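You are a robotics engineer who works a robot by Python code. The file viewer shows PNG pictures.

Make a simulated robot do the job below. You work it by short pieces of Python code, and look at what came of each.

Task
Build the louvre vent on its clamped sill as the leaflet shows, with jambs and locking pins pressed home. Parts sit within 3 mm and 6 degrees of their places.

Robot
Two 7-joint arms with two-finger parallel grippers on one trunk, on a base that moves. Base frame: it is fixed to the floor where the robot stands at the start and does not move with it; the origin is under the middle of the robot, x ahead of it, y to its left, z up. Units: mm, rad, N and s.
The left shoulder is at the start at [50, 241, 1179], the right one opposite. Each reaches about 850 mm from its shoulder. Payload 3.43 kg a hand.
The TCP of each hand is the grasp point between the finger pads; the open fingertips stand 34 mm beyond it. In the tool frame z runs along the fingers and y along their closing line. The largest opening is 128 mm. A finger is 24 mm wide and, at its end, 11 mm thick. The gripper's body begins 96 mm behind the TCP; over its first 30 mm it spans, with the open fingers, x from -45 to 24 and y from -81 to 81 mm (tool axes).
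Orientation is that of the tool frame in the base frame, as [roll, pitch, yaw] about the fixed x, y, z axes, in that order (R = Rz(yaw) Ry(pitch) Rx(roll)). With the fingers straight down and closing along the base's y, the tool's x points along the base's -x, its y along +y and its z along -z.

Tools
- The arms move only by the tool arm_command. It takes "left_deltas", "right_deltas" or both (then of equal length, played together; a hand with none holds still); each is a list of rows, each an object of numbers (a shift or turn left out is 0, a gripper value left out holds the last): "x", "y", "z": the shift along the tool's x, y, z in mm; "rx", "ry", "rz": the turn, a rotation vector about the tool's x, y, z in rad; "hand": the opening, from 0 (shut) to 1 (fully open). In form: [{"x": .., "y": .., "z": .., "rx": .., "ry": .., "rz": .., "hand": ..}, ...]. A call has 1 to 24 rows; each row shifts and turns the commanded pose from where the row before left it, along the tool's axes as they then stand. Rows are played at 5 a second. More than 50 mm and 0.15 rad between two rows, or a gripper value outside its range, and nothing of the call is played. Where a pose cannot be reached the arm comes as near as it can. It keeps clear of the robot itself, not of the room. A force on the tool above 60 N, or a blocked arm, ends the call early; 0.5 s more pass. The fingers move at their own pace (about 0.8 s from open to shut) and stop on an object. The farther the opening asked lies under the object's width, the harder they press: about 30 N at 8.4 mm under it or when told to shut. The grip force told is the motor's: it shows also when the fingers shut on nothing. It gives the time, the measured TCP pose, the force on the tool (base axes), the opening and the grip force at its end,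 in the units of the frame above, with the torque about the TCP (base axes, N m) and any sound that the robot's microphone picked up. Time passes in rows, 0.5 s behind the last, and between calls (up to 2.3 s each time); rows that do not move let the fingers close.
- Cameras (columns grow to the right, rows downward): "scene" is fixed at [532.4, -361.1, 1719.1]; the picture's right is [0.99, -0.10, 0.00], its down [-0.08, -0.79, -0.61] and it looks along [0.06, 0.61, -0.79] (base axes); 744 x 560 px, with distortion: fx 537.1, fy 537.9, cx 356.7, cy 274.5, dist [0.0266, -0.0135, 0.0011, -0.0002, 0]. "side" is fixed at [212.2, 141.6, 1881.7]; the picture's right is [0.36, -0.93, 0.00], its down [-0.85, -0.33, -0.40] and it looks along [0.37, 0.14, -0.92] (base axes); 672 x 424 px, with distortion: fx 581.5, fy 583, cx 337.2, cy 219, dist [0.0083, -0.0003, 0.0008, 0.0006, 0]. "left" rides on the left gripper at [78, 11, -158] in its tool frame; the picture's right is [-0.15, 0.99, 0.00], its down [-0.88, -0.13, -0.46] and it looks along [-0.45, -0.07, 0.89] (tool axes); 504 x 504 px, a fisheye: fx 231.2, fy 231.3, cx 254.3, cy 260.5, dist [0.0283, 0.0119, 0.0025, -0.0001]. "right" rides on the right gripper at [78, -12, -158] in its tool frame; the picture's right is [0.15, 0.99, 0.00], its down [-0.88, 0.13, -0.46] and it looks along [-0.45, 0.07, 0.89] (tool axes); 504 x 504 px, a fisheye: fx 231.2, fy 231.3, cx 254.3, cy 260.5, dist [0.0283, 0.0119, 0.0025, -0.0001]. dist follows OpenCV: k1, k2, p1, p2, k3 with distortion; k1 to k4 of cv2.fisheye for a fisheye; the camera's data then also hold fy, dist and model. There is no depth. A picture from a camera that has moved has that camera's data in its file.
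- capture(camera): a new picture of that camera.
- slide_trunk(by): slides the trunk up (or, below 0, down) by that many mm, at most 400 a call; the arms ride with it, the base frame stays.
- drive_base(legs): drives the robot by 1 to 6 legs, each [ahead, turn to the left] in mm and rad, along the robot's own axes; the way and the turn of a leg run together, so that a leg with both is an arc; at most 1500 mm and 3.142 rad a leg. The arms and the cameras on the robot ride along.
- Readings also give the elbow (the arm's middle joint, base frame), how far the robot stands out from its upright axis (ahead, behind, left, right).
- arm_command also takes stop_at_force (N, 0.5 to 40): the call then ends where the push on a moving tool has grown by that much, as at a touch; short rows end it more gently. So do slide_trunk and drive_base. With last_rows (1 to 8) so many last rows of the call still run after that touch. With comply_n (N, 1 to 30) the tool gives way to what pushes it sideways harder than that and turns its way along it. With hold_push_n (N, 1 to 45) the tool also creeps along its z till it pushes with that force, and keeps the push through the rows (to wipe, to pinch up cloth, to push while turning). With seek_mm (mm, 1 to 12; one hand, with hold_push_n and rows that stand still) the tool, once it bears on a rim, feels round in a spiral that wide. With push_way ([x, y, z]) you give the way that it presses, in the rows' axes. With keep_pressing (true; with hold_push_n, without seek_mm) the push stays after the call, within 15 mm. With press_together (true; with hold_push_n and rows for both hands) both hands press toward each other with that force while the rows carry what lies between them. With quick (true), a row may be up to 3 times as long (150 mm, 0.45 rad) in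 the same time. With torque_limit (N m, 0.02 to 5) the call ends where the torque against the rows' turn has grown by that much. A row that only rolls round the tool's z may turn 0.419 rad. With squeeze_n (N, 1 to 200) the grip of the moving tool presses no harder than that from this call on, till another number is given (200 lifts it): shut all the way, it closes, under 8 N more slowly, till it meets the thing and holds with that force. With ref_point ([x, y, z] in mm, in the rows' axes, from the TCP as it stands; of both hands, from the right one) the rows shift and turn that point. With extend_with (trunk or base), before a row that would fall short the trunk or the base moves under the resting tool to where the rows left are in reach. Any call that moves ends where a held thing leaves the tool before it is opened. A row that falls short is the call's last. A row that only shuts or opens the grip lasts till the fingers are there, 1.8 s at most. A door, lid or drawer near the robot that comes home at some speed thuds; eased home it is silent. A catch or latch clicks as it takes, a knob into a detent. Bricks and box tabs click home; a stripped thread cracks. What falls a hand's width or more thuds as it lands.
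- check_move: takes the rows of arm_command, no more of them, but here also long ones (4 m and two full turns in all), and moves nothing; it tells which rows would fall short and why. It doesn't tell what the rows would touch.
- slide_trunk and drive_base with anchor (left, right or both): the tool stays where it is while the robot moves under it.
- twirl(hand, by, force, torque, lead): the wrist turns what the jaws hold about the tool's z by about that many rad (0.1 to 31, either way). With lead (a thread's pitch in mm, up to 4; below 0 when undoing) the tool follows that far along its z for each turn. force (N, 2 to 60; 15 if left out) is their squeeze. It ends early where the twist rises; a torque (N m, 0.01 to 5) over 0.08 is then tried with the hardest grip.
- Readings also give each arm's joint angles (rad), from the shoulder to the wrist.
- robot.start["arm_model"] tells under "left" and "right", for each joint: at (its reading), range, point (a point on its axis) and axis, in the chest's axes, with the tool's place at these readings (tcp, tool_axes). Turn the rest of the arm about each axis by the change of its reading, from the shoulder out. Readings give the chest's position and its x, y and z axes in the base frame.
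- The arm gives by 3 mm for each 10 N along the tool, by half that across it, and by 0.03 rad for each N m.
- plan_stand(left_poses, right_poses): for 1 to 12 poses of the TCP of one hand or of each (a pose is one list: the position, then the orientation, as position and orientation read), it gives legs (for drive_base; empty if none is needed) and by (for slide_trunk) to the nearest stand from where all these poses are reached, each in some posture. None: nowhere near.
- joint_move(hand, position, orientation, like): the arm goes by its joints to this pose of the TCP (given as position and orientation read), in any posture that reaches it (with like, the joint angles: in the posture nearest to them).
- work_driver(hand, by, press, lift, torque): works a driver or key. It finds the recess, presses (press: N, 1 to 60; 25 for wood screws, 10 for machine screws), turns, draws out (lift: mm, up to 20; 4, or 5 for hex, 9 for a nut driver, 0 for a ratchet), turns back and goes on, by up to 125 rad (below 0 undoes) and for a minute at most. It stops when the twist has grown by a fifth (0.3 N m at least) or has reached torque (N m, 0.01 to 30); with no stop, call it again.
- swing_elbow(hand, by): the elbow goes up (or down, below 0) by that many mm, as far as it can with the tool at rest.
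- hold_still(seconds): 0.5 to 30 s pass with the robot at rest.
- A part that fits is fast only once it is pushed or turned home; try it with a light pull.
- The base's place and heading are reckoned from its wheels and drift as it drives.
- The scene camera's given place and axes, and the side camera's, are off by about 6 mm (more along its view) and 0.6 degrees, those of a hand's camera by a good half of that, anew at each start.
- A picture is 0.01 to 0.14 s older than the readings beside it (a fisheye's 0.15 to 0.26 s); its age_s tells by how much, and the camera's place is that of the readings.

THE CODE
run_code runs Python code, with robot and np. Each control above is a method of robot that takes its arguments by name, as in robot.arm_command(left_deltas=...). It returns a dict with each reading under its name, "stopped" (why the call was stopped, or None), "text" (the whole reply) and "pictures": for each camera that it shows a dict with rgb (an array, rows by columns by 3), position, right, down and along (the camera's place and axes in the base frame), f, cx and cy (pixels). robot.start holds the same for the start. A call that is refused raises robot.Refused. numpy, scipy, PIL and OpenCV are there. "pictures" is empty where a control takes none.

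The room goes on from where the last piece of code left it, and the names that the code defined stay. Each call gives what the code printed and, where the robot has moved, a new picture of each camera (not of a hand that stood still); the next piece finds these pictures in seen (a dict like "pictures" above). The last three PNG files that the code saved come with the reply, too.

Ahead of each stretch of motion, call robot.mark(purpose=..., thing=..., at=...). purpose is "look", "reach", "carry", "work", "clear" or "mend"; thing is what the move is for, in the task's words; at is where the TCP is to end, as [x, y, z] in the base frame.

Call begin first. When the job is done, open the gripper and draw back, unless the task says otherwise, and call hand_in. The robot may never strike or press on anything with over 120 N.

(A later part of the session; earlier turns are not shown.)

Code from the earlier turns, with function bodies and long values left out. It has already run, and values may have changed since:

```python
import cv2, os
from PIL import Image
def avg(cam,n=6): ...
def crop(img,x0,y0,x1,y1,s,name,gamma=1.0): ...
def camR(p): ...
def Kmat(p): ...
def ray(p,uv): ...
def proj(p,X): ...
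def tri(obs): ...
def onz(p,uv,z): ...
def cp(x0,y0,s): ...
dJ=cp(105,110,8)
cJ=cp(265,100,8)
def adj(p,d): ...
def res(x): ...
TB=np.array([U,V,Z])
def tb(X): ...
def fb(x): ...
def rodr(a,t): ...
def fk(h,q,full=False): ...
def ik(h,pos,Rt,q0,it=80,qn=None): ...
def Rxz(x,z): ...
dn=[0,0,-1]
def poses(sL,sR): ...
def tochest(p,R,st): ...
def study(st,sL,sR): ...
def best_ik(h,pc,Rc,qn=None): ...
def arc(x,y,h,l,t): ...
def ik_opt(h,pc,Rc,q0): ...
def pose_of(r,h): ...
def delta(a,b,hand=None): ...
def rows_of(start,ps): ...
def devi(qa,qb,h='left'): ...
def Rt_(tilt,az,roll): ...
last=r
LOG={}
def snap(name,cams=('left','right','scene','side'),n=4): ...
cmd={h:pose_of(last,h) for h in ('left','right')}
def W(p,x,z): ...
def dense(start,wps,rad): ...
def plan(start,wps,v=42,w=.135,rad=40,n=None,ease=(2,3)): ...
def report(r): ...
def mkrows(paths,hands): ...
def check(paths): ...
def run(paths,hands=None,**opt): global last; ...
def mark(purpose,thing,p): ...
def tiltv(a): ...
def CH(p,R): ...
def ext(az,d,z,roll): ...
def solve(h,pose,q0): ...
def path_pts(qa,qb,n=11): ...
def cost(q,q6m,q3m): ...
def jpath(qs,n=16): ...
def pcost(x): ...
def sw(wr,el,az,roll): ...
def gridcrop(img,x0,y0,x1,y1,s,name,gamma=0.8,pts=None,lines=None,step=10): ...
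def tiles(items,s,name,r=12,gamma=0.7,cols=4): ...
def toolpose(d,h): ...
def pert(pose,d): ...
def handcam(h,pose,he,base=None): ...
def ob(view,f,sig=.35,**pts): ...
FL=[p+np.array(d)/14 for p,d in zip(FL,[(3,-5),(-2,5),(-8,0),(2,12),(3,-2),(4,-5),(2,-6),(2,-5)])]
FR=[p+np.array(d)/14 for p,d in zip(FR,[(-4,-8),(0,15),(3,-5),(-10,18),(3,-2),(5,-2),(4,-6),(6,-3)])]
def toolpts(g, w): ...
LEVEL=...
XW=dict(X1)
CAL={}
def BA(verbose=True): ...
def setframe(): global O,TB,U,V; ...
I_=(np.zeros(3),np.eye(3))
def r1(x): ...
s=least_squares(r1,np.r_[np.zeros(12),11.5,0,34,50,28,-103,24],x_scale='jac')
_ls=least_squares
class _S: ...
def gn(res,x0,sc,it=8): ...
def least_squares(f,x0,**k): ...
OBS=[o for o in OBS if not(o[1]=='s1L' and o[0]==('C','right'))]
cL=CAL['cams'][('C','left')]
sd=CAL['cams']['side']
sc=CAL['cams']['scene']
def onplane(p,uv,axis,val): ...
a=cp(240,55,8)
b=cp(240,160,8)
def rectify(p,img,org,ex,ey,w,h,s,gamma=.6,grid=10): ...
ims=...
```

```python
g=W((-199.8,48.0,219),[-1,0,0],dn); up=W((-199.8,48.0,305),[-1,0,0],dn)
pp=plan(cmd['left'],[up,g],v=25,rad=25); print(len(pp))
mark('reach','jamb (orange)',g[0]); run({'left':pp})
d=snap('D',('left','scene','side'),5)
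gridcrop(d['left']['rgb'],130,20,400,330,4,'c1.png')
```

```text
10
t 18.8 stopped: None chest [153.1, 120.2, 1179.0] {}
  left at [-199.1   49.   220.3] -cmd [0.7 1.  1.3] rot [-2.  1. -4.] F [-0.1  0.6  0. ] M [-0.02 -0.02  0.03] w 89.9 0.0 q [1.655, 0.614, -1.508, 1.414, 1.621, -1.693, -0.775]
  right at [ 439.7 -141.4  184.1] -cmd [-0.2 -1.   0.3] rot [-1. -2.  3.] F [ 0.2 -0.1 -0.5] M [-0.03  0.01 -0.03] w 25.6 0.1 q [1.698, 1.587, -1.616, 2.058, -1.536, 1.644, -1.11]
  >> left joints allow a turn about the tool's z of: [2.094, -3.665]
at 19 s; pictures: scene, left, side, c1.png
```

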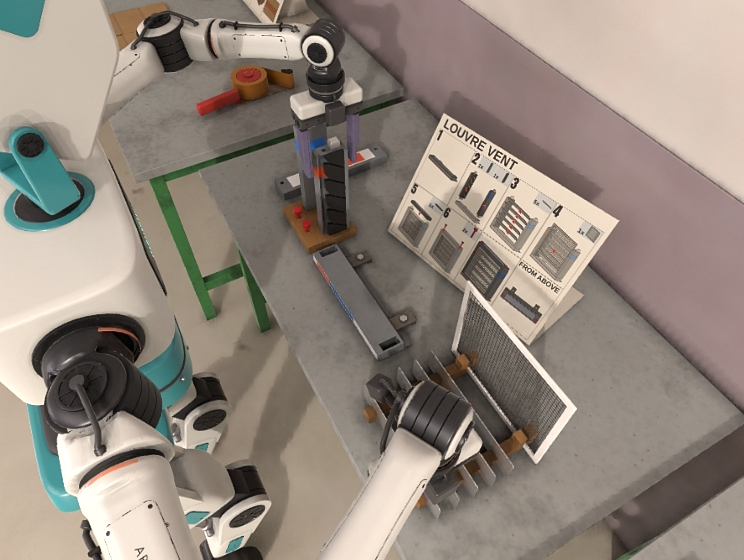

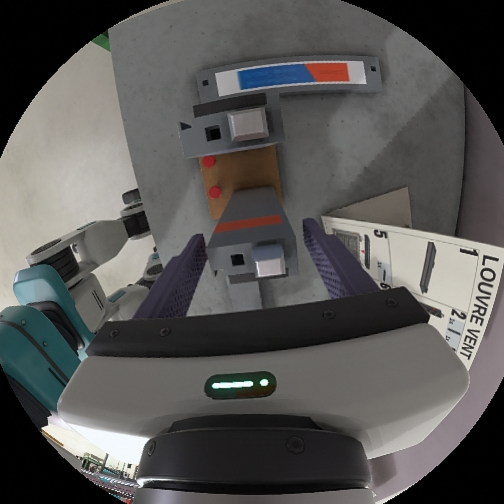

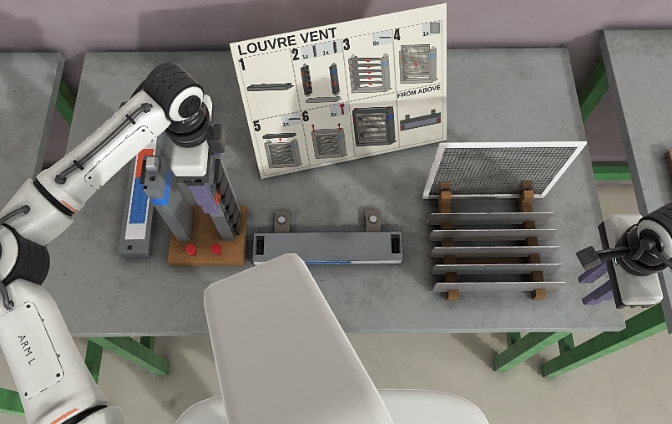

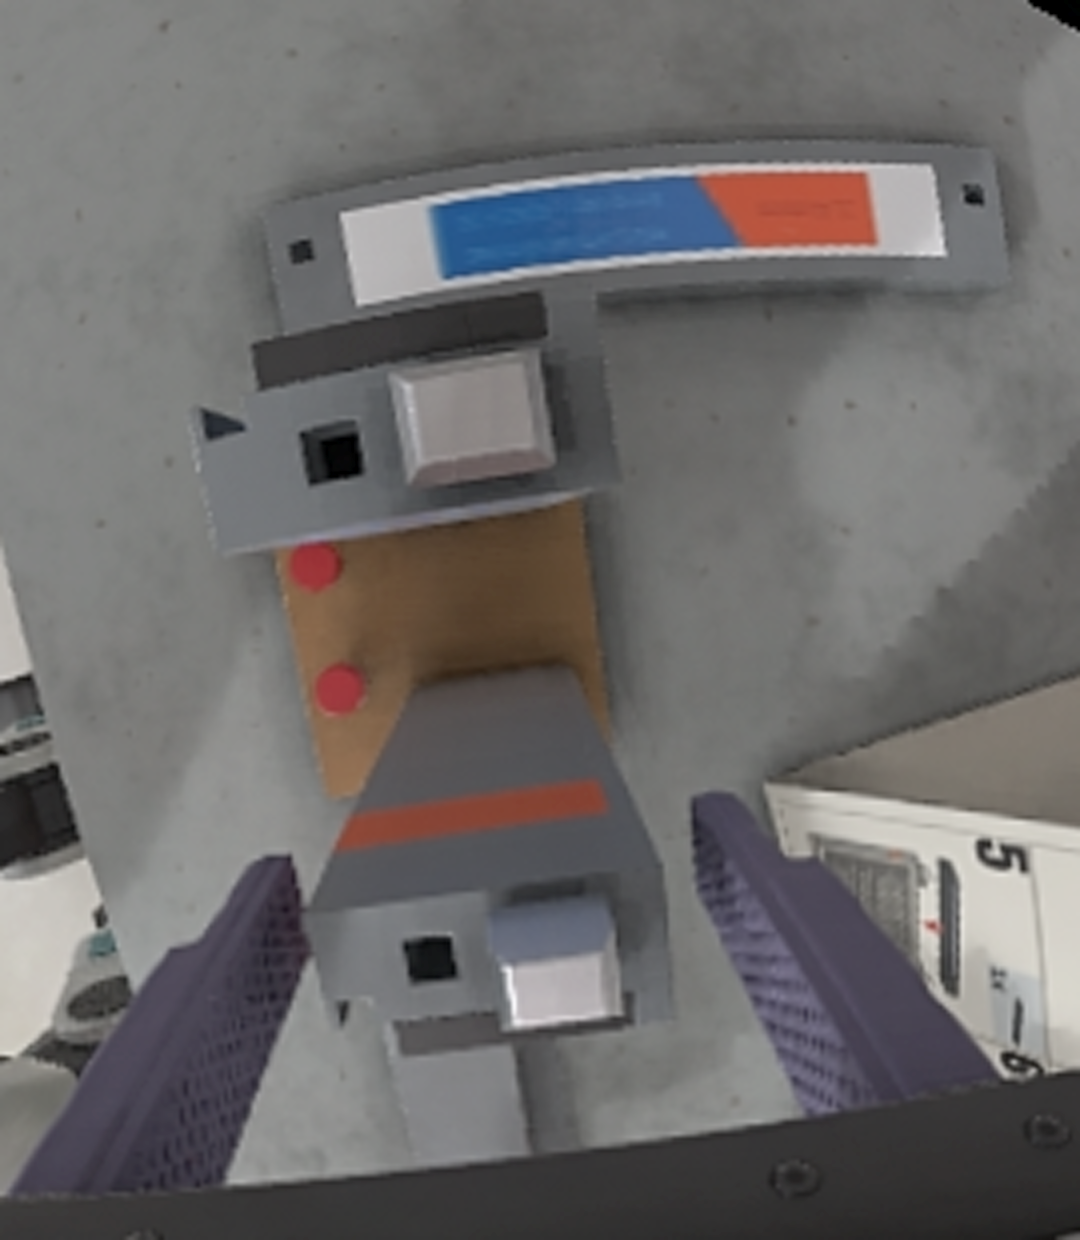

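```python
e4=cp(130,20,4)
ob(('D','left'),e4,.3,headNear=(301,251),headFar=(973,195),pinL=(315,566),pinR=(339,688),holeBlue=(333,453),holeOr=(430,959))
ob(('D','left'),e4,.45,bFO=(220,556),bDFI=(252,343),bLipF=(542,292),oFO=(310,912),oBO=(664,868))
ob(('C','left'),cp(240,55,8),.45,bFO=(447,750),bLipF=(848,492)); ob(('C','left'),cp(240,160,8),.45,oFO=(483,360),oBO=(897,325))
OBS=[o for o in OBS if o[1]!='bDFI']
LEVEL[4]=(['holeBlue','holeOr','bFO','bLipF','oFO','oBO'],.3)
BA(); setframe()
for k in ['holeBlue','holeOr','bFO','bLipF','oFO','oBO','pinL','pinR','headNear','headFar','mlFL','mlBR','mrFL','mrBR']: print(k,tb(XW[k]),CAL['sd'][k])
cL=CAL['cams'][('D','left')]; zt=tb(XW['holeOr'])[2]; print('tcp',tb(CAL['ps'][('D','left')][0]),tb(cmd['left'][0]))
for nm,uv in dict(bDFI=(252,343),bDFO=(259,391),bDBO=(547,337),bLipB=(597,293),bBO=(621,483),bFI=(194,407),g1=(200,408),g2=(208,443),g3=(248,432),g4=(240,394),h1=(302,431),h2=(357,419),h3=(365,474),h4=(310,486),oDFI=(401,1057),oDBI=(633,1027),oLip=(676,1021)).items(): print(nm,onplane(cL,e4(*uv),2,zt))
for nm,uv in dict(t1=(407,386),t2=(527,368),t3=(536,447),t4=(420,464)).items(): print(nm,onplane(cL,e4(*uv),2,zt+16))
for nm,uv in dict(t1=(389,374),t2=(540,351),t3=(554,466),t4=(413,488)).items(): print(nm,onplane(cL,e4(*uv),2,zt+12))
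gridcrop(LOG['D']['left']['rgb'],170,85,295,165,11,'c1.png')
```

```text
cost 53.476962178315446 n 216
[[ 3.12 -0.68  0.06 -4.23  3.43  2.35]
 [-0.87  1.3  -0.21  5.02  5.63 -7.95]
 [-0.96  0.21 -4.55 -2.06 -2.73  2.19]
 [-3.1   1.92  5.54  1.72 -2.81  1.27]]
[[0.4  0.2  0.74 1.1  1.43 1.27]
 [0.39 0.17 0.71 0.95 1.34 1.19]]
g [  11.55    0.98   33.95   53.03   29.02 -105.14   23.67] odo [  1.78   0.49 -11.6 ]
('A', 'right') [ 0.18 -0.2   0.19 -0.43 -0.44 -0.28]
('C', 'left') [-0.15  0.23 -0.23 -0.04 -0.18  0.09]
('C', 'right') [ 0.07  0.14 -0.17  0.08 -0.   -0.31]
('D', 'left') [-0.13 -0.17  0.22 -0.05  0.07  0.03]
side rms 0.22 []
scene rms 0.26 []
('C', 'left') rms 0.14 []
('A', 'right') rms 0.45 [('meshTR', array([0.5, 1. ])), ('s2L', array([-1.5, -0.4]))]
('C', 'right') rms 0.26 []
('D', 'left') rms 0.10 []
O [601.73 302.66 783.25] yaw 21.252743345044642
holeBlue [-290.14   36.99  231.77] [0.42 0.51 0.84]
holeOr [-200.43   36.78  231.87] [0.41 0.47 0.82]
bFO [-277.67   15.58  231.75] [0.47 0.53 0.88]
bLipF [-310.21   72.98  231.79] [0.49 0.6  0.88]
oFO [-212.93   16.58  231.72] [0.46 0.55 0.88]
oBO [-212.04   80.88  231.77] [0.54 0.54 0.88]
pinL [-270.26  -10.72   22.14] [0.56 0.62 1.07]
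pinR [-220.66  -10.82   22.09] [0.53 0.58 1.05]
headNear [-398.93    2.16   -0.38] [0.65 0.83 1.47]
headFar [-400.8   277.35   -0.43] [0.95 1.15 1.5 ]
mlFL [-145.49  -16.19   -0.1 ] [0.59 0.65 1.04]
mlBR [-129.36   24.25    0.16] [0.62 0.65 1.04]
mrFL [128.72 -16.33  -0.19] [0.62 0.63 1.04]
mrBR [145.74  24.34   0.1 ] [0.66 0.64 1.05]
tcp [-198.2    48.68  220.81] [-199.73   47.82  219.25]
bDFI [-310.64   27.51  231.87]
bDFO [-302.62   27.23  231.87]
bDBO [-302.84   72.61  231.87]
bLipB [-309.02   81.27  231.87]
bBO [-278.21   80.74  231.87]
bFI [-302.72   16.35  231.87]
g1 [-302.3    17.29  231.87]
g2 [-296.33   17.49  231.87]
g3 [-296.48   24.27  231.87]
g4 [-302.89   24.14  231.87]
h1 [-294.64   32.82  231.87]
h2 [-294.72   41.68  231.87]
h3 [-285.76   41.4   231.87]
h4 [-285.63   32.46  231.87]
oDFI [-180.14   27.06  231.87]
oDBI [-180.08   72.6   231.87]
oLip [-180.09   81.03  231.87]
t1 [-295.94   51.32  247.87]
t2 [-295.81   67.99  247.87]
t3 [-284.43   67.56  247.87]
t4 [-284.57   51.28  247.87]
t1 [-298.81   48.81  243.87]
t2 [-298.68   70.39  243.87]
t3 [-281.6    69.91  243.87]
t4 [-281.54   49.42  243.87]
at 19 s; pictures: c1.png
```

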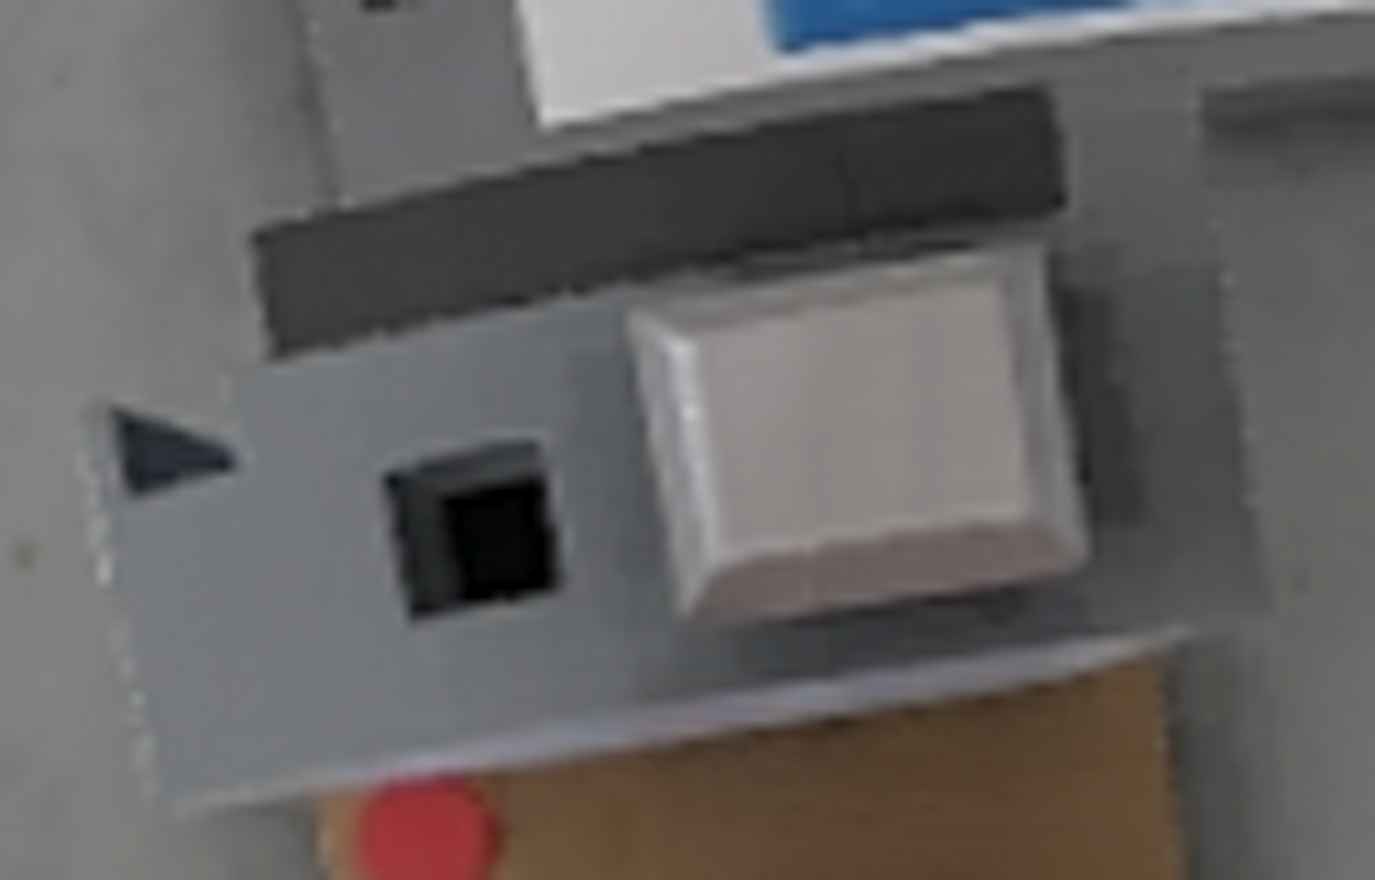

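```python
def hold(h,n): return [cmd[h]]*n
run({'left':hold('left',1)},hands={'left':{0:0.0}})
p0=tb(cmd['left'][0])
g=W((-137.0,3,p0[2]+42),[-1,0,0],dn)
pp=plan(cmd['left'],[W(p0+[0,0,48],[-1,0,0],dn),g],v=16,rad=14); print(len(pp))
if 58<last['left_gripper_width']<68:
    mark('carry','jamb (orange)',g[0]); run({'left':pp+[g,g]})
    d=snap('E',n=6)
    gridcrop(d['scene']['rgb'],290,190,380,290,12,'c1.png',.6); gridcrop(d['side']['rgb'],215,170,305,280,11,'c2.png',.6); gridcrop(d['left']['rgb'],190,150,320,290,8,'c3.png',.6)
```

```text
t 20.1 stopped: None chest [153.1, 120.1, 1179.0] {}
  left at [-198.9   49.1  220.5] -cmd [0.9 1.3 1.3] rot [-3.  1. -1.] F [-0.1 -1.  -1. ] M [-0.08  0.03  0.01] w 65.7 30.2 q [1.655, 0.613, -1.506, 1.41, 1.621, -1.695, -0.775]
  right at [ 439.8 -141.6  184.3] -cmd [-0.2 -1.   0.3] rot [-1. -2.  3.] F [ 0.3 -1.  -0.9] M [ 0.02 -0.02 -0.04] w 25.6 0.0 q [1.698, 1.587, -1.616, 2.059, -1.536, 1.644, -1.11]
  >> left joints allow a turn about the tool's z of: [2.094, -3.665]
10
t 22.6 stopped: None chest [152.4, 119.6, 1180.4] {}
  left at [-136.2    4.   260.6] -cmd [ 0.8  1.  -0.6] rot [ 1. -3. -3.] F [ 0.2  0.8 -2.2] M [-0.02 -0.   -0.03] w 65.7 29.7 q [1.717, 0.545, -1.459, 1.562, 1.696, -1.758, -0.541]
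  right at [ 439.7 -141.4  184.3] -cmd [-0.2 -0.8  0.3] rot [-1. -2.  3.] F [-0.   0.2 -0.3] M [ 0.02 -0.03 -0.01] w 25.6 0.1 q [1.696, 1.587, -1.618, 2.059, -1.538, 1.641, -1.11]
  >> left joints allow a turn about the tool's z of: [2.443, -3.491]
at 23 s; pictures: scene, left, side, c1.png, c2.png, c3.png
```

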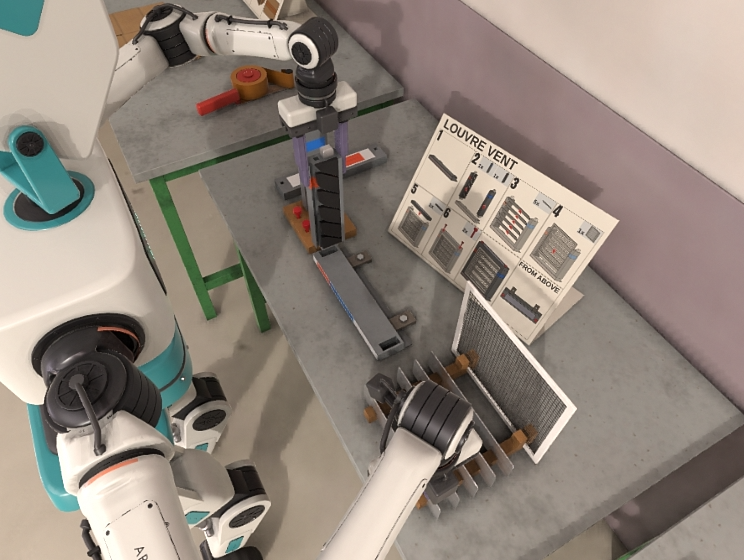

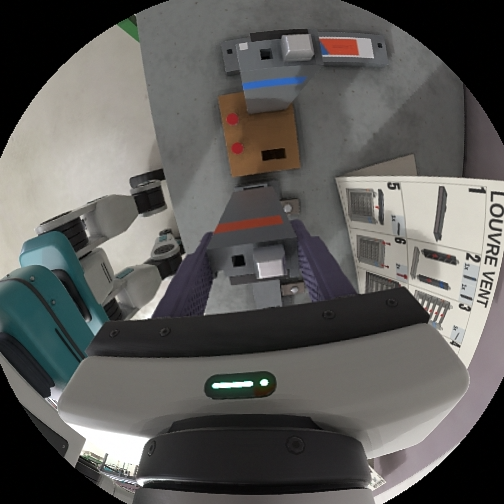

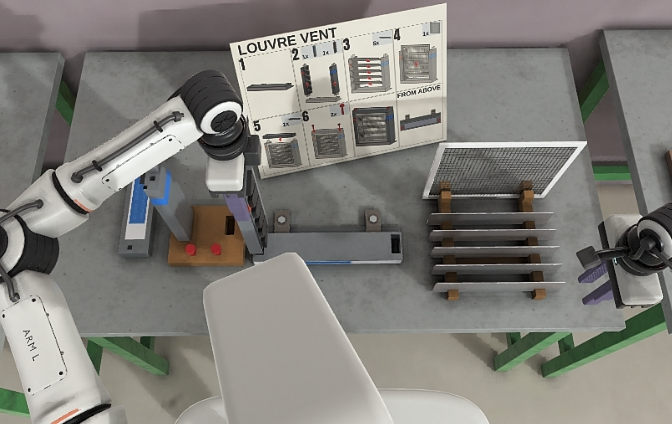

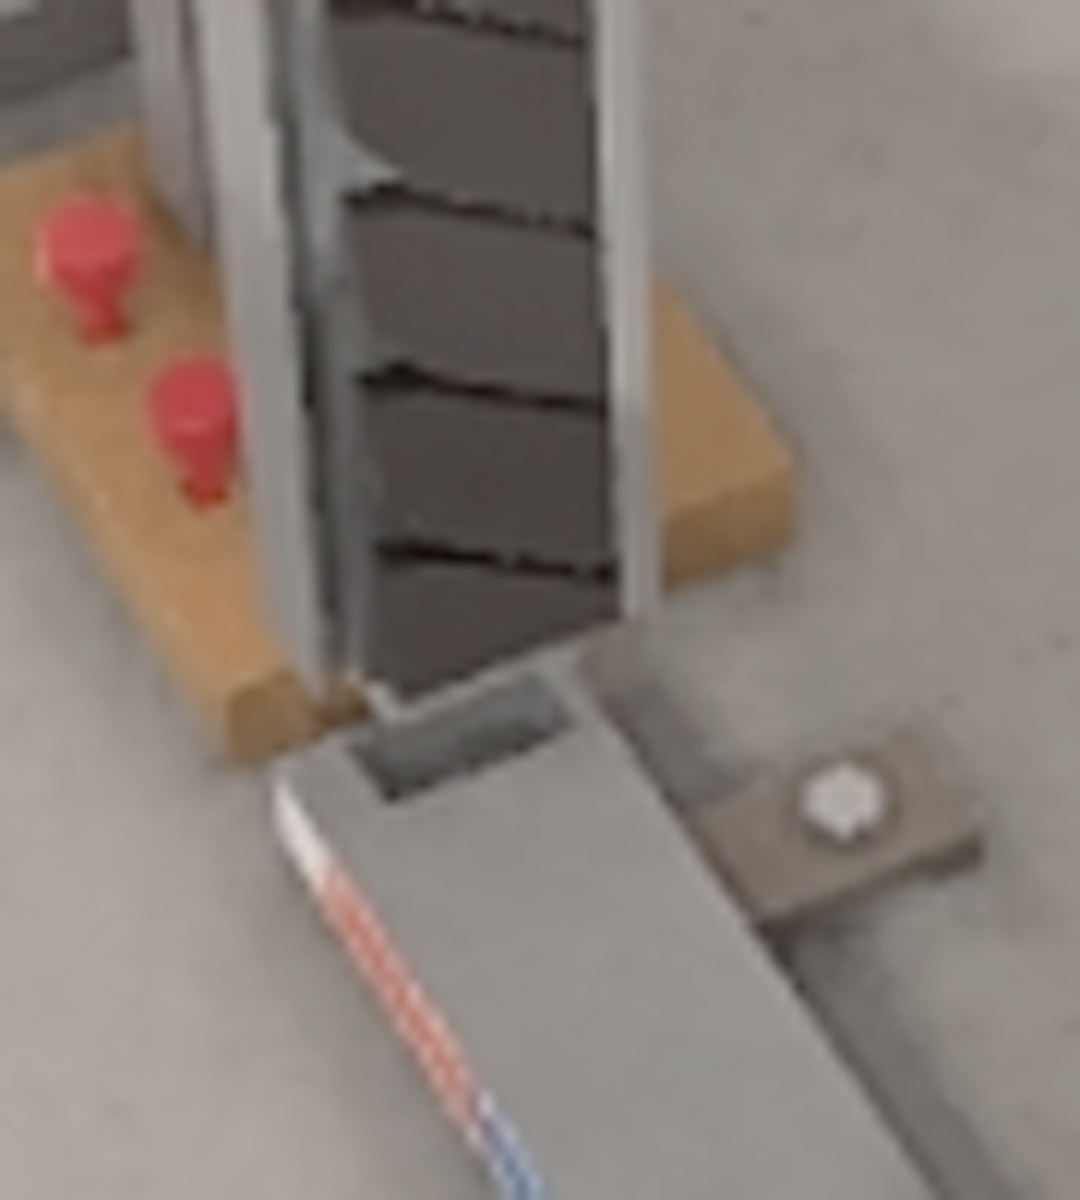

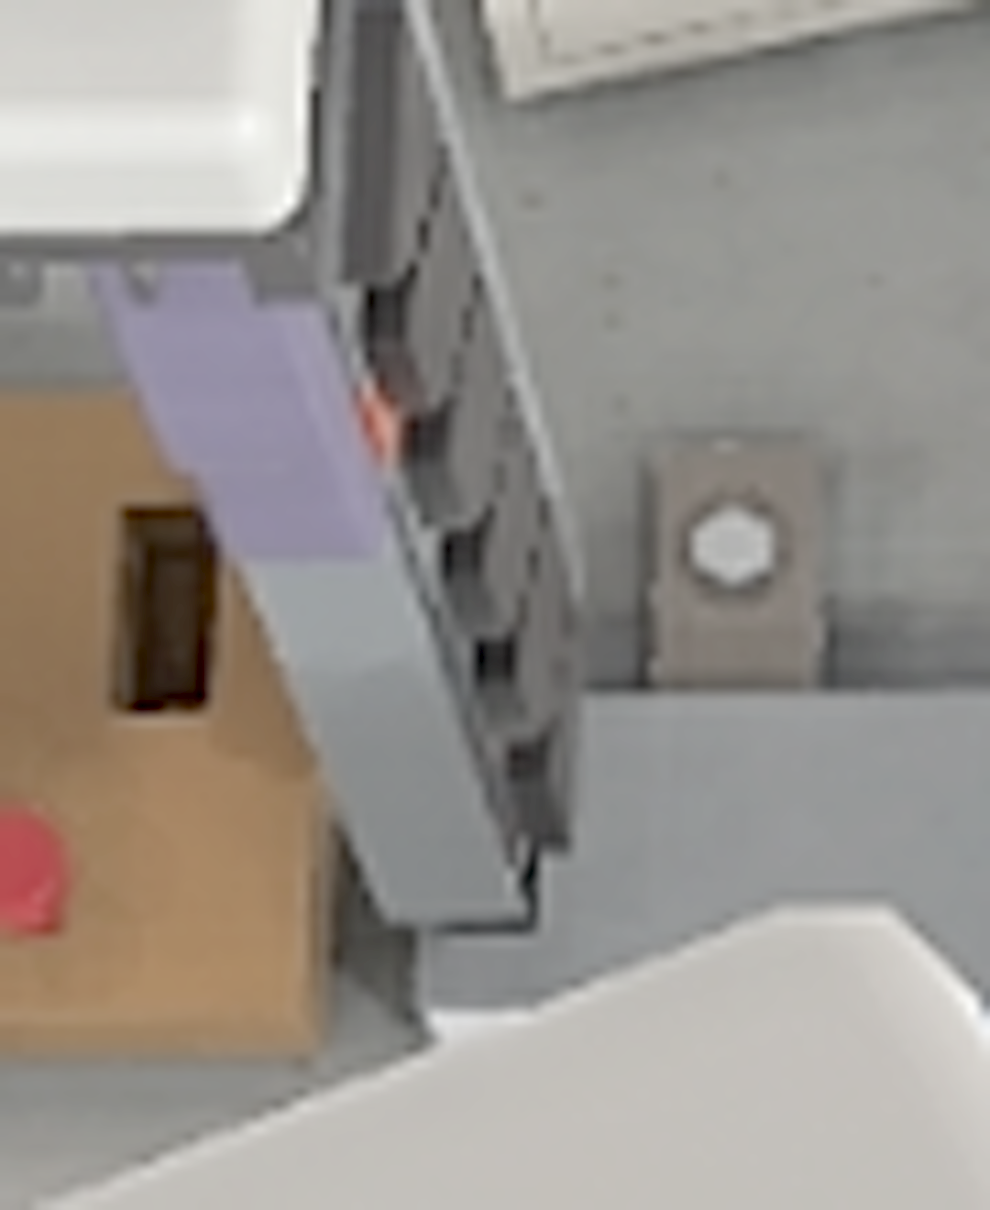

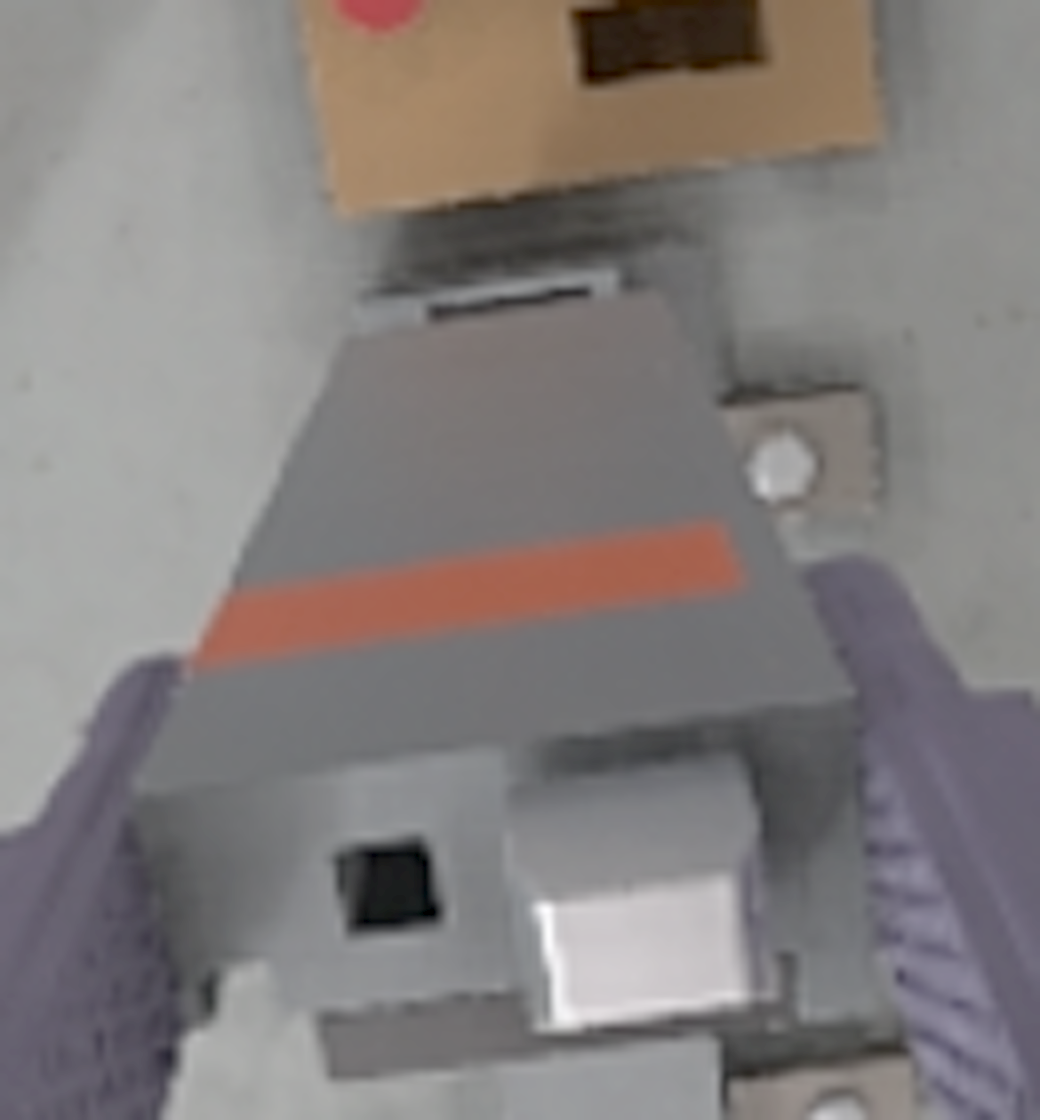

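```python
e8=cp(190,150,8)
ob(('E','left'),e8,.3,boltL=(783,466)); ob(('E','left'),e8,.45,mlFL=(425,307),mlBL=(592,285))
def blob(img,uv,r,kind):
    x,y=int(round(uv[0])),int(round(uv[1])); c=img[y-r:y+r+1,x-r:x+r+1].astype(float)
    if kind=='red': m=c[...,0]-c[...,1]
    elif kind=='dark': m=-c.mean(2)
    else: m=c.mean(2)
    bg=np.median(np.r_[m[0],m[-1],m[:,0],m[:,-1]]); pk=np.percentile(m,92); w=np.clip((m-bg-.25*(pk-bg))/(.5*(pk-bg)+1e-6),0,1)
    gy,gx=np.mgrid[-r:r+1,-r:r+1]; return np.array([x+(w*gx).sum()/w.sum(),y+(w*gy).sum()/w.sum()])
def camfor(nm,h): return handcam(h,toolpose(LOG[nm],h),CAL['he'][h])
def auto(nm,h,items):
    c=camfor(nm,h)
    for k,(r,kind) in items.items():
        p=proj(c,XW[k])[0]; q=blob(LOG[nm][h]['rgb'],p,r,kind); q=blob(LOG[nm][h]['rgb'],q,r,kind); print(k,(q-p).round(2)); OBS.append(((nm,h),k,q,.35))
auto('E','left',dict(pinL=(8,'red'),pinR=(8,'red'),holeBlue=(8,'dark'),headNear=(4,'dark'),headFar=(4,'dark')))
BA(False); setframe(); cL=CAL['cams'][('E','left')]; sd=CAL['cams']['side']; sc=CAL['cams']['scene']
print('tcp',tb(CAL['ps'][('E','left')][0]),tb(cmd['left'][0]))
s11=cp(215,170,11)
for nm,a_,b_ in (('FL',e8(571,8),s11(110,712)),('FR',e8(581,87),s11(210,711)),('BR',e8(771,64),s11(217,505))):
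    X,e=tri([(cL,a_),(sd,b_)]); print(nm,tb(X),e,onplane(cL,a_,2,0),onplane(sd,b_,2,0))
print('BL',onplane(sd,s11(118,507),2,0))
zb=40.5
print('foot L',onplane(cL,e8(345,340),2,zb),onplane(cL,e8(655,291),2,zb),'side',onplane(sd,s11(385,922),2,zb),onplane(sd,s11(528,919),2,zb),onplane(sd,s11(570,852),2,zb))
print('hole',onplane(cL,e8(388,886),2,zb+231.8),'FO',onplane(cL,e8(135,797),2,zb+231.8),'BO',onplane(cL,e8(858,695),2,zb+231.8))
s12=cp(290,190,12)
print('dark foot',tb(tri([(sd,s11(570,852)),(sc,s12(398,708))])[0]),'FI foot',tb(tri([(sd,s11(528,919)),(sc,s12(328,702))])[0]))
print('tenon',onplane(sc,s12(392,722),0,-132),onplane(sc,s12(580,655),0,-132))
```

```text
pinL [-0.53  0.37]
pinR [-0.36  0.77]
holeBlue [0.33 0.14]
headNear [0.2  0.19]
headFar [0.52 0.3 ]
O [601.84 302.63 783.18] yaw 21.23193650762286
tcp [-136.04    3.97  262.24] [-137.07    2.86  261.32]
FL [-209.03   28.02   -0.97] [array([-0.1, -0.1]), array([ 0.1, -0. ])] [-208.88   28.08    0.  ] [-208.99   27.54    0.  ]
FR [-190.79   27.79   -0.86] [array([0.1, 0.1]), array([-0.1,  0. ])] [-190.95   27.69    0.  ] [-190.52   27.52    0.  ]
BR [-191.22   70.03   -1.03] [array([-0.3, -0.3]), array([ 0.3, -0.2])] [-190.65   70.38    0.  ] [-191.64   69.06    0.  ]
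BL [-210.17   68.87    0.  ]
foot L [-148.59  -29.42   40.5 ] [-149.04   35.67   40.5 ] side [-150.01  -29.1    40.5 ] [-124.92  -28.83   40.5 ] [-117.99  -16.38   40.5 ]
hole [-136.96   -7.62  272.3 ] FO [-149.54  -29.01  272.3 ] BO [-149.47   37.19  272.3 ]
dark foot [-118.    -16.57   40.09] FI foot [-125.02  -28.14   40.23]
tenon [-132.    -12.55   19.16] [-132.     26.78   16.47]
at 23 s; pictures: none, as the robot has not moved
```

```python
p0=tb(cmd['left'][0]); R_=cmd['left'][1]
def sh(h,d,pose=None):
    pose=pose or cmd[h]; return (pose[0]+np.array(d,float)@TB,pose[1])
g=sh('left',[-.3,.3,-43]); mark('work','jamb (orange)',g[0])
pp=[sh('left',[-.3,.3,-z]) for z in (5,10,15,19,23,27,31,34,37,40,43)]
r=run({'left':pp},stop_at_force=14)
```

```text
t 25.1 stopped: None chest [152.6, 119.4, 1176.6] {}
  left at [-136.2    3.   220.9] -cmd [ 1.1 -0.2  2.6] rot [-3.  1. -4.] F [-0.1  0.5  1.6] M [-0.14  0.05 -0.04] w 65.7 30.2 q [1.672, 0.557, -1.511, 1.59, 1.662, -1.682, -0.538]
  right at [ 439.8 -141.6  184.5] -cmd [-0.1 -1.1  0.4] rot [-1. -2.  3.] F [-0.4 -0.   0.2] M [-0.01  0.01  0.01] w 25.6 0.1 q [1.702, 1.587, -1.613, 2.058, -1.532, 1.651, -1.11]
  >> left joints allow a turn about the tool's z of: [2.443, -3.491]
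at 25 s; pictures: scene, left, side
```

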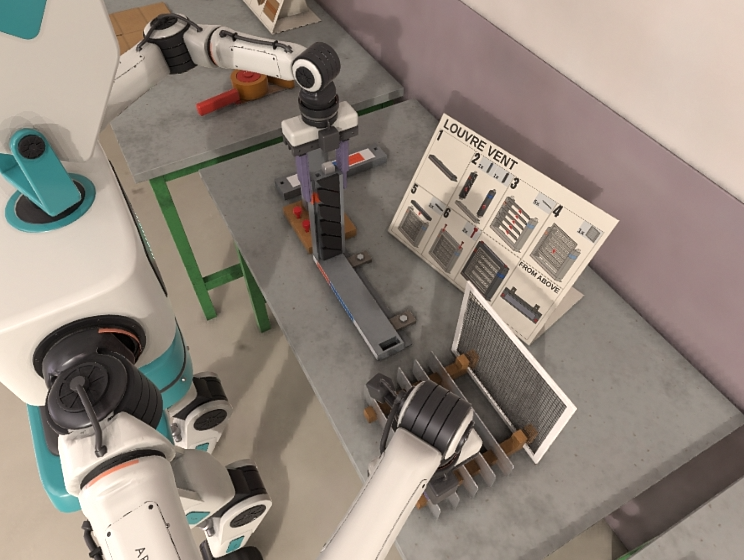

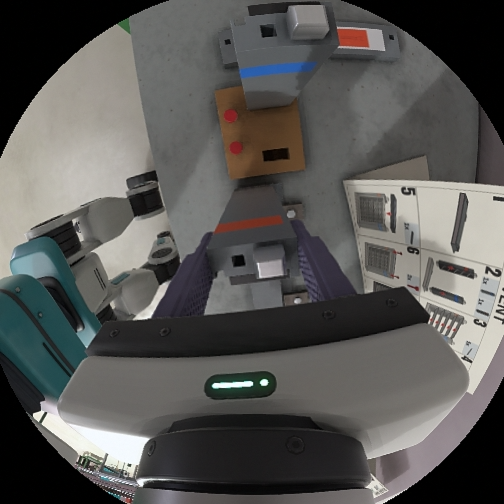

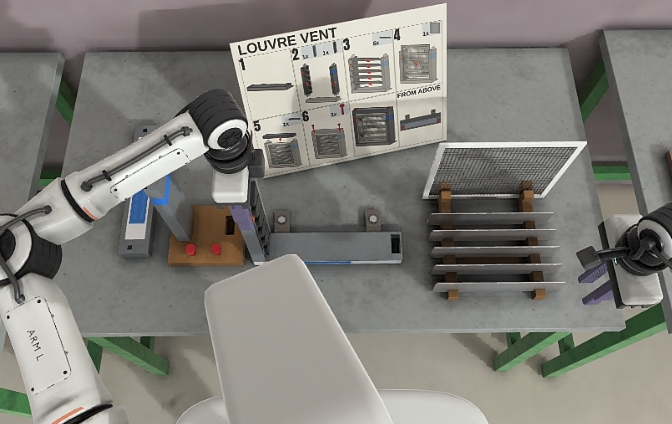

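```python
cmd_keep=cmd['left']
r=run({'left':hold('left',7)},hold_push_n=30)
print(r['text'])
d=snap('F',('left','scene','side'),5)
gridcrop(d['scene']['rgb'],290,190,380,290,12,'c1.png',.6); gridcrop(d['left']['rgb'],190,150,320,290,8,'c3.png',.6)
```

```text
t 26.9 stopped: None chest [151.6, 118.8, 1177.1] {}
  left at [-135.9    2.5  216.5] -cmd [0. 0. 0.] rot [0. 0. 0.] F [-1.2 -4.7 22.8] M [-0.48 -0.05  0.  ] w 65.6 29.8 q [1.656, 0.56, -1.511, 1.593, 1.649, -1.672, -0.538]
  right at [ 439.2 -142.8  185.3] -cmd [-0.7 -2.3  1.2] rot [ 4. -1.  2.] F [ 1.   0.4 -0.6] M [-0.04  0.04 -0.03] w 25.6 0.1 q [1.702, 1.587, -1.613, 2.058, -1.532, 1.649, -1.11]
  >> left joints allow a turn about the tool's z of: [2.443, -3.491]
  >> heard: snap
time_s: 26.9
left_position: [555.0, 430.2, 999.7]
left_orientation: [3.141, 0.005, 1.943]
left_force: [-4.8, -0.6, 22.8]
left_mean force: [-4.37, 0.05, 19.88]
left_moment: [-0.22, 0.43, 0.0]
left_gripper_width: 65.6
left_gripper_force: 29.8
left_joint angles: [1.656, 0.56, -1.511, 1.593, 1.649, -1.672, -0.538]
left_elbow: [309.2, 598.5, 1200.4]
right_position: [627.8, -158.5, 968.5]
right_orientation: [3.138, 0.001, 1.959]
right_force: [0.7, -0.8, -0.6]
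right_mean force: [-0.19, -0.07, -0.04]
right_moment: [0.02, 0.05, -0.03]
right_gripper_width: 25.6
right_gripper_force: 0.1
right_joint angles: [1.702, 1.587, -1.613, 2.058, -1.532, 1.649, -1.11]
right_elbow: [413.4, -370.6, 1176.3]
left joints allow a turn about the tool's z of: [2.443, -3.491]
trunk travel left (down, up): [-350.0, 51.0]
robot x, y, heading: [150.8, 122.9, 0.371]
stands out: [553.0, 280.0, 451.0, 611.0]
chest position: [151.6, 118.8, 1177.1]
chest axes: [[0.9303, 0.3667, 0.0023], [-0.3667, 0.9303, 0.0004], [-0.002, -0.0013, 1.0]]
heard: snap
at 27 s; pictures: scene, left, side, c1.png, c3.png
```

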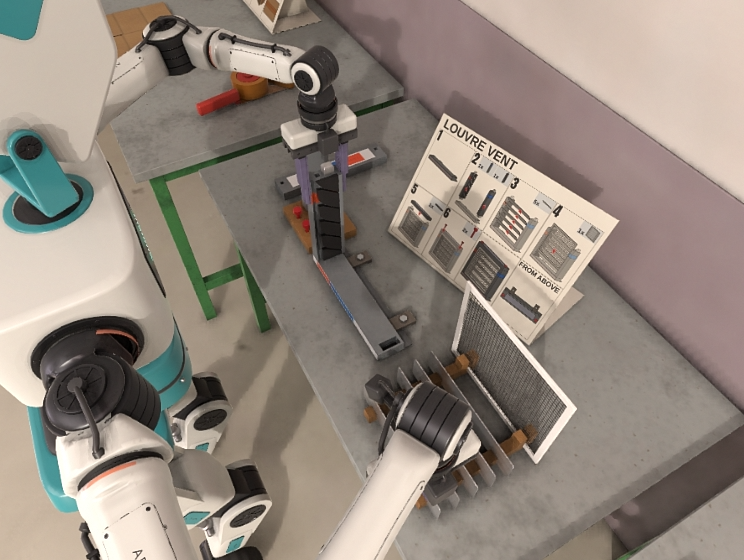

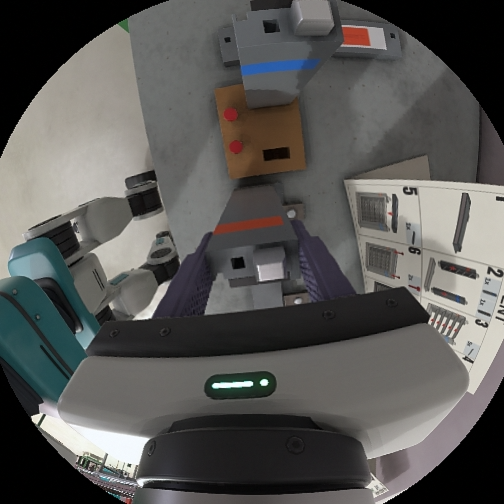

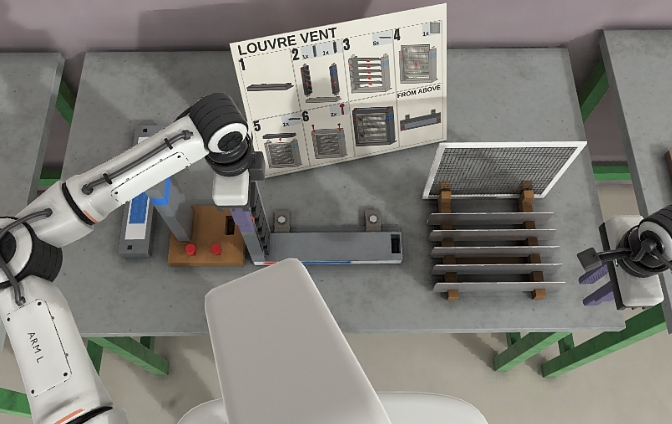

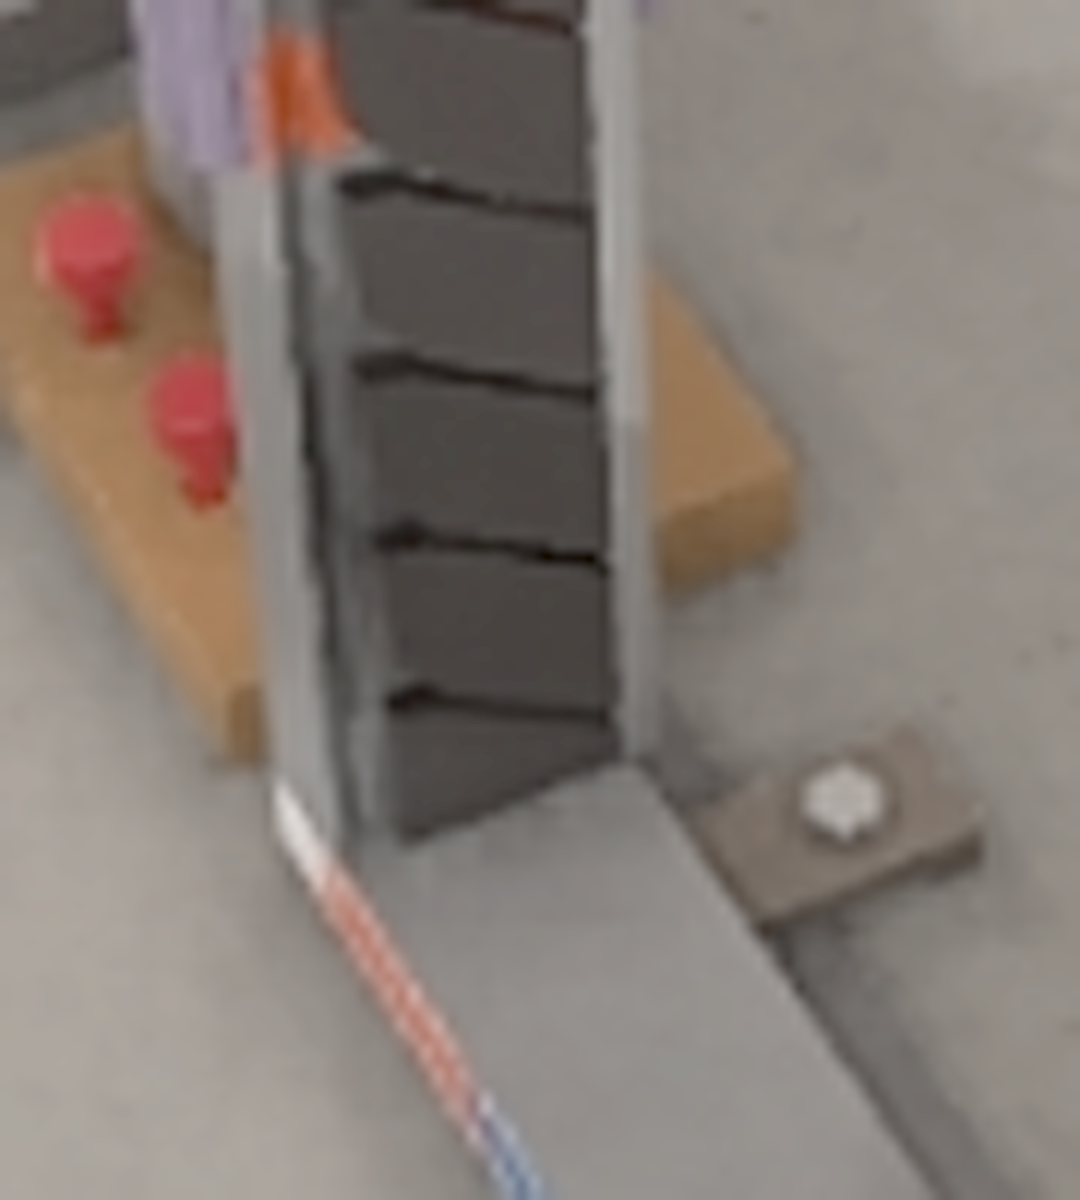

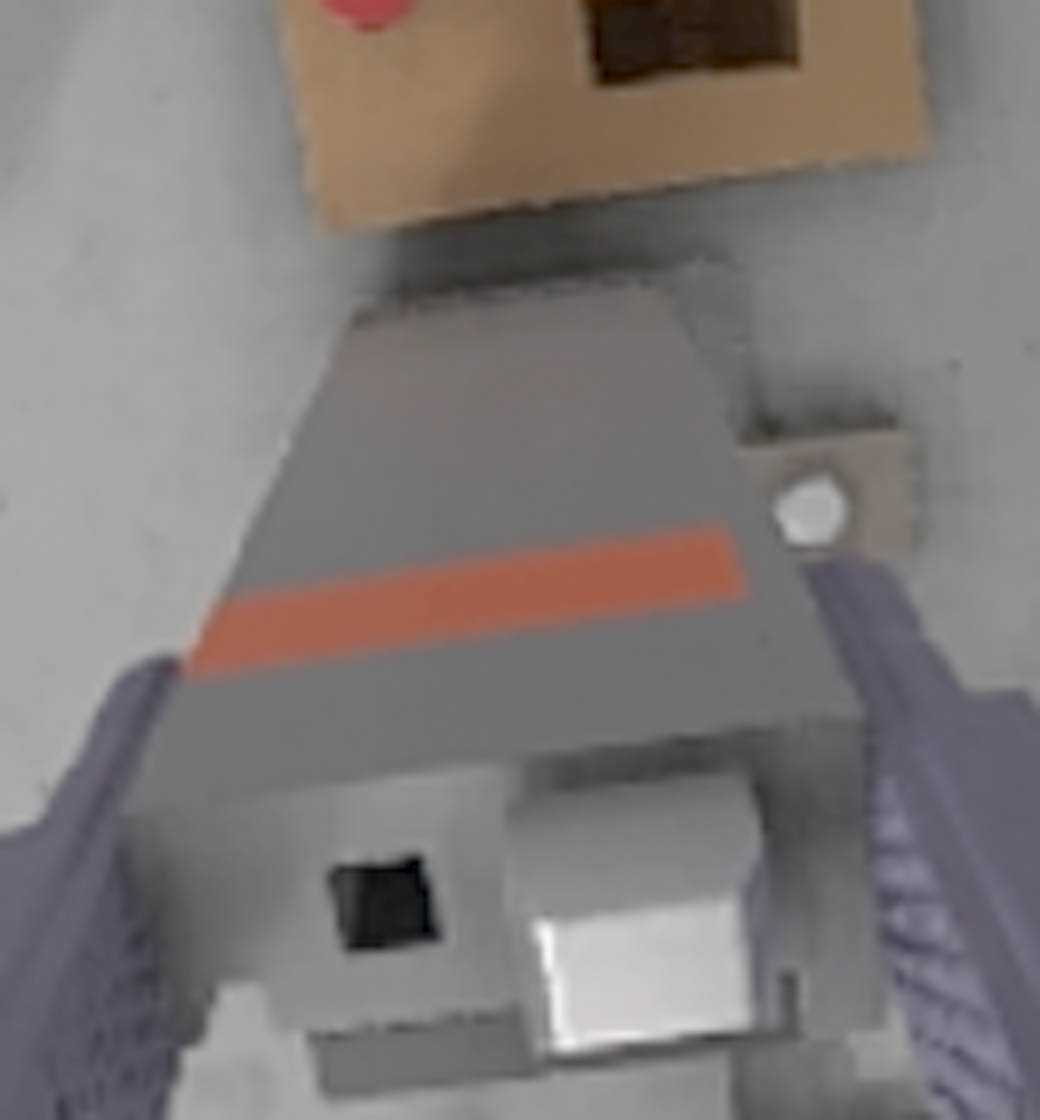

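```python
cmd['left']=sh('left',[0,0,-8],cmd_keep)
tl=.25; zt_=[np.sin(tl),0,-np.cos(tl)]
mark('clear','jamb (orange)',sh('left',[0,0,4])[0])
run({'left':[sh('left',[0,0,3]),sh('left',[0,0,5])]},hands={'left':{0:0.74}})
```

```text
t 27.9 stopped: None chest [152.0, 119.4, 1177.5] {}
  left at [-138.     3.7  207.7] -cmd [-0.6  0.5 -7.6] rot [ 1. -5.  1.] F [-0.3  0.1 -1.3] M [-0.02  0.02 -0.04] w 94.8 0.0 q [1.644, 0.567, -1.515, 1.604, 1.639, -1.662, -0.536]
  right at [ 439.7 -142.   183.8] -cmd [-0.2 -1.5 -0.3] rot [-1. -3.  3.] F [-0.4  0.4 -0.7] M [-0.03  0.   -0.01] w 25.6 0.1 q [1.703, 1.587, -1.611, 2.058, -1.531, 1.653, -1.11]
  >> left joints allow a turn about the tool's z of: [2.443, -3.491]
at 28 s; pictures: scene, left, side
```

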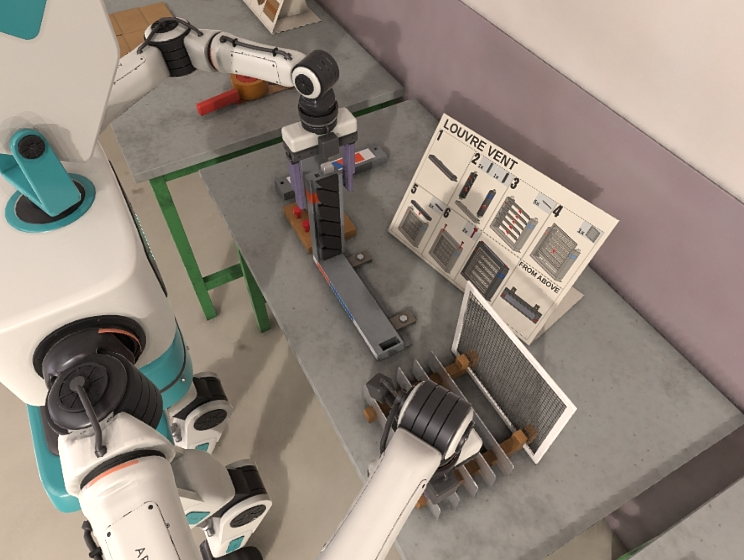

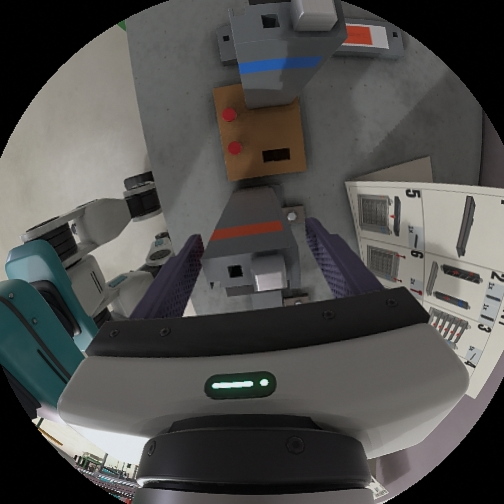

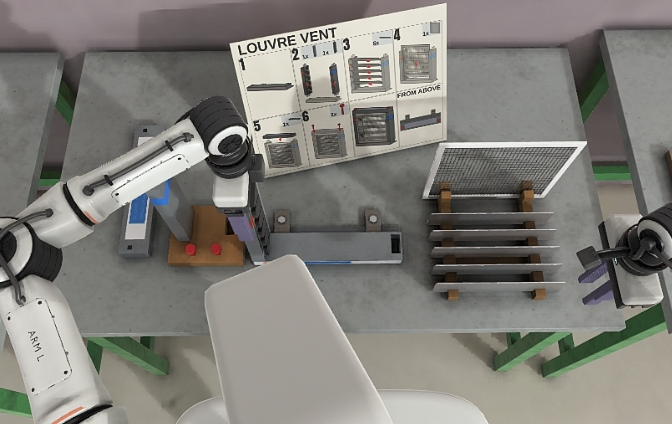

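```python
d=snap('G',('left','scene','side'),5)
cmd['left']=toolpose(d,'left'); print(tb(cmd['left'][0]))
cL=camfor('G','left'); q=blob(d['left']['rgb'],(235,271),8,'dark'); print('orange hole',onplane(cL,q,2,231.8))
g=W((-290.2,48.5,214),[-1,0,0],zt_)
pp=plan(cmd['left'],[W((-190,4,214),[-1,0,0],[.07,0,-1]),W((-238,48.5,214),[-1,0,0],[.17,0,-1]),g],v=25,rad=22); print(len(pp))
check({'left':pp+[W((-290,48.5,262),[-1,0,0],zt_),W((-137,105,262),[-1,0,0],zt_),W((137.5,4,256),[-1,0,0],zt_),W((137.5,4,200),[-1,0,0],zt_)]})
mark('reach','jamb (blue)',g[0]); run({'left':pp})
d=snap('H',('left','scene','side'),5); gridcrop(d['left']['rgb'],170,100,340,320,6,'c3.png',.6)
```

```text
[-136.99    3.95  208.25]
orange hole [-136.82   -9.23  231.8 ]
10
check: every row is in reach
t 30.3 stopped: None chest [151.8, 119.2, 1177.2] {}
  left at [-288.9   48.4  214.3] -cmd [ 1.3 -0.1  0.3] rot [-2.  6.  2.] F [ 0.5  0.  -0.4] M [-0.04  0.03 -0.01] w 94.8 0.0 q [1.576, 0.881, -1.417, 1.353, 1.758, -1.614, -1.082]
  right at [ 439.9 -142.3  183.5] -cmd [-0.1 -1.7 -0.6] rot [-1. -3.  2.] F [ 0.4 -0.1  0.2] M [-0.02 -0.03 -0.02] w 25.6 0.1 q [1.703, 1.587, -1.611, 2.058, -1.531, 1.653, -1.11]
  >> left joints allow a turn about the tool's z of: [1.92, -4.014]
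at 30 s; pictures: scene, left, side, c3.png
```

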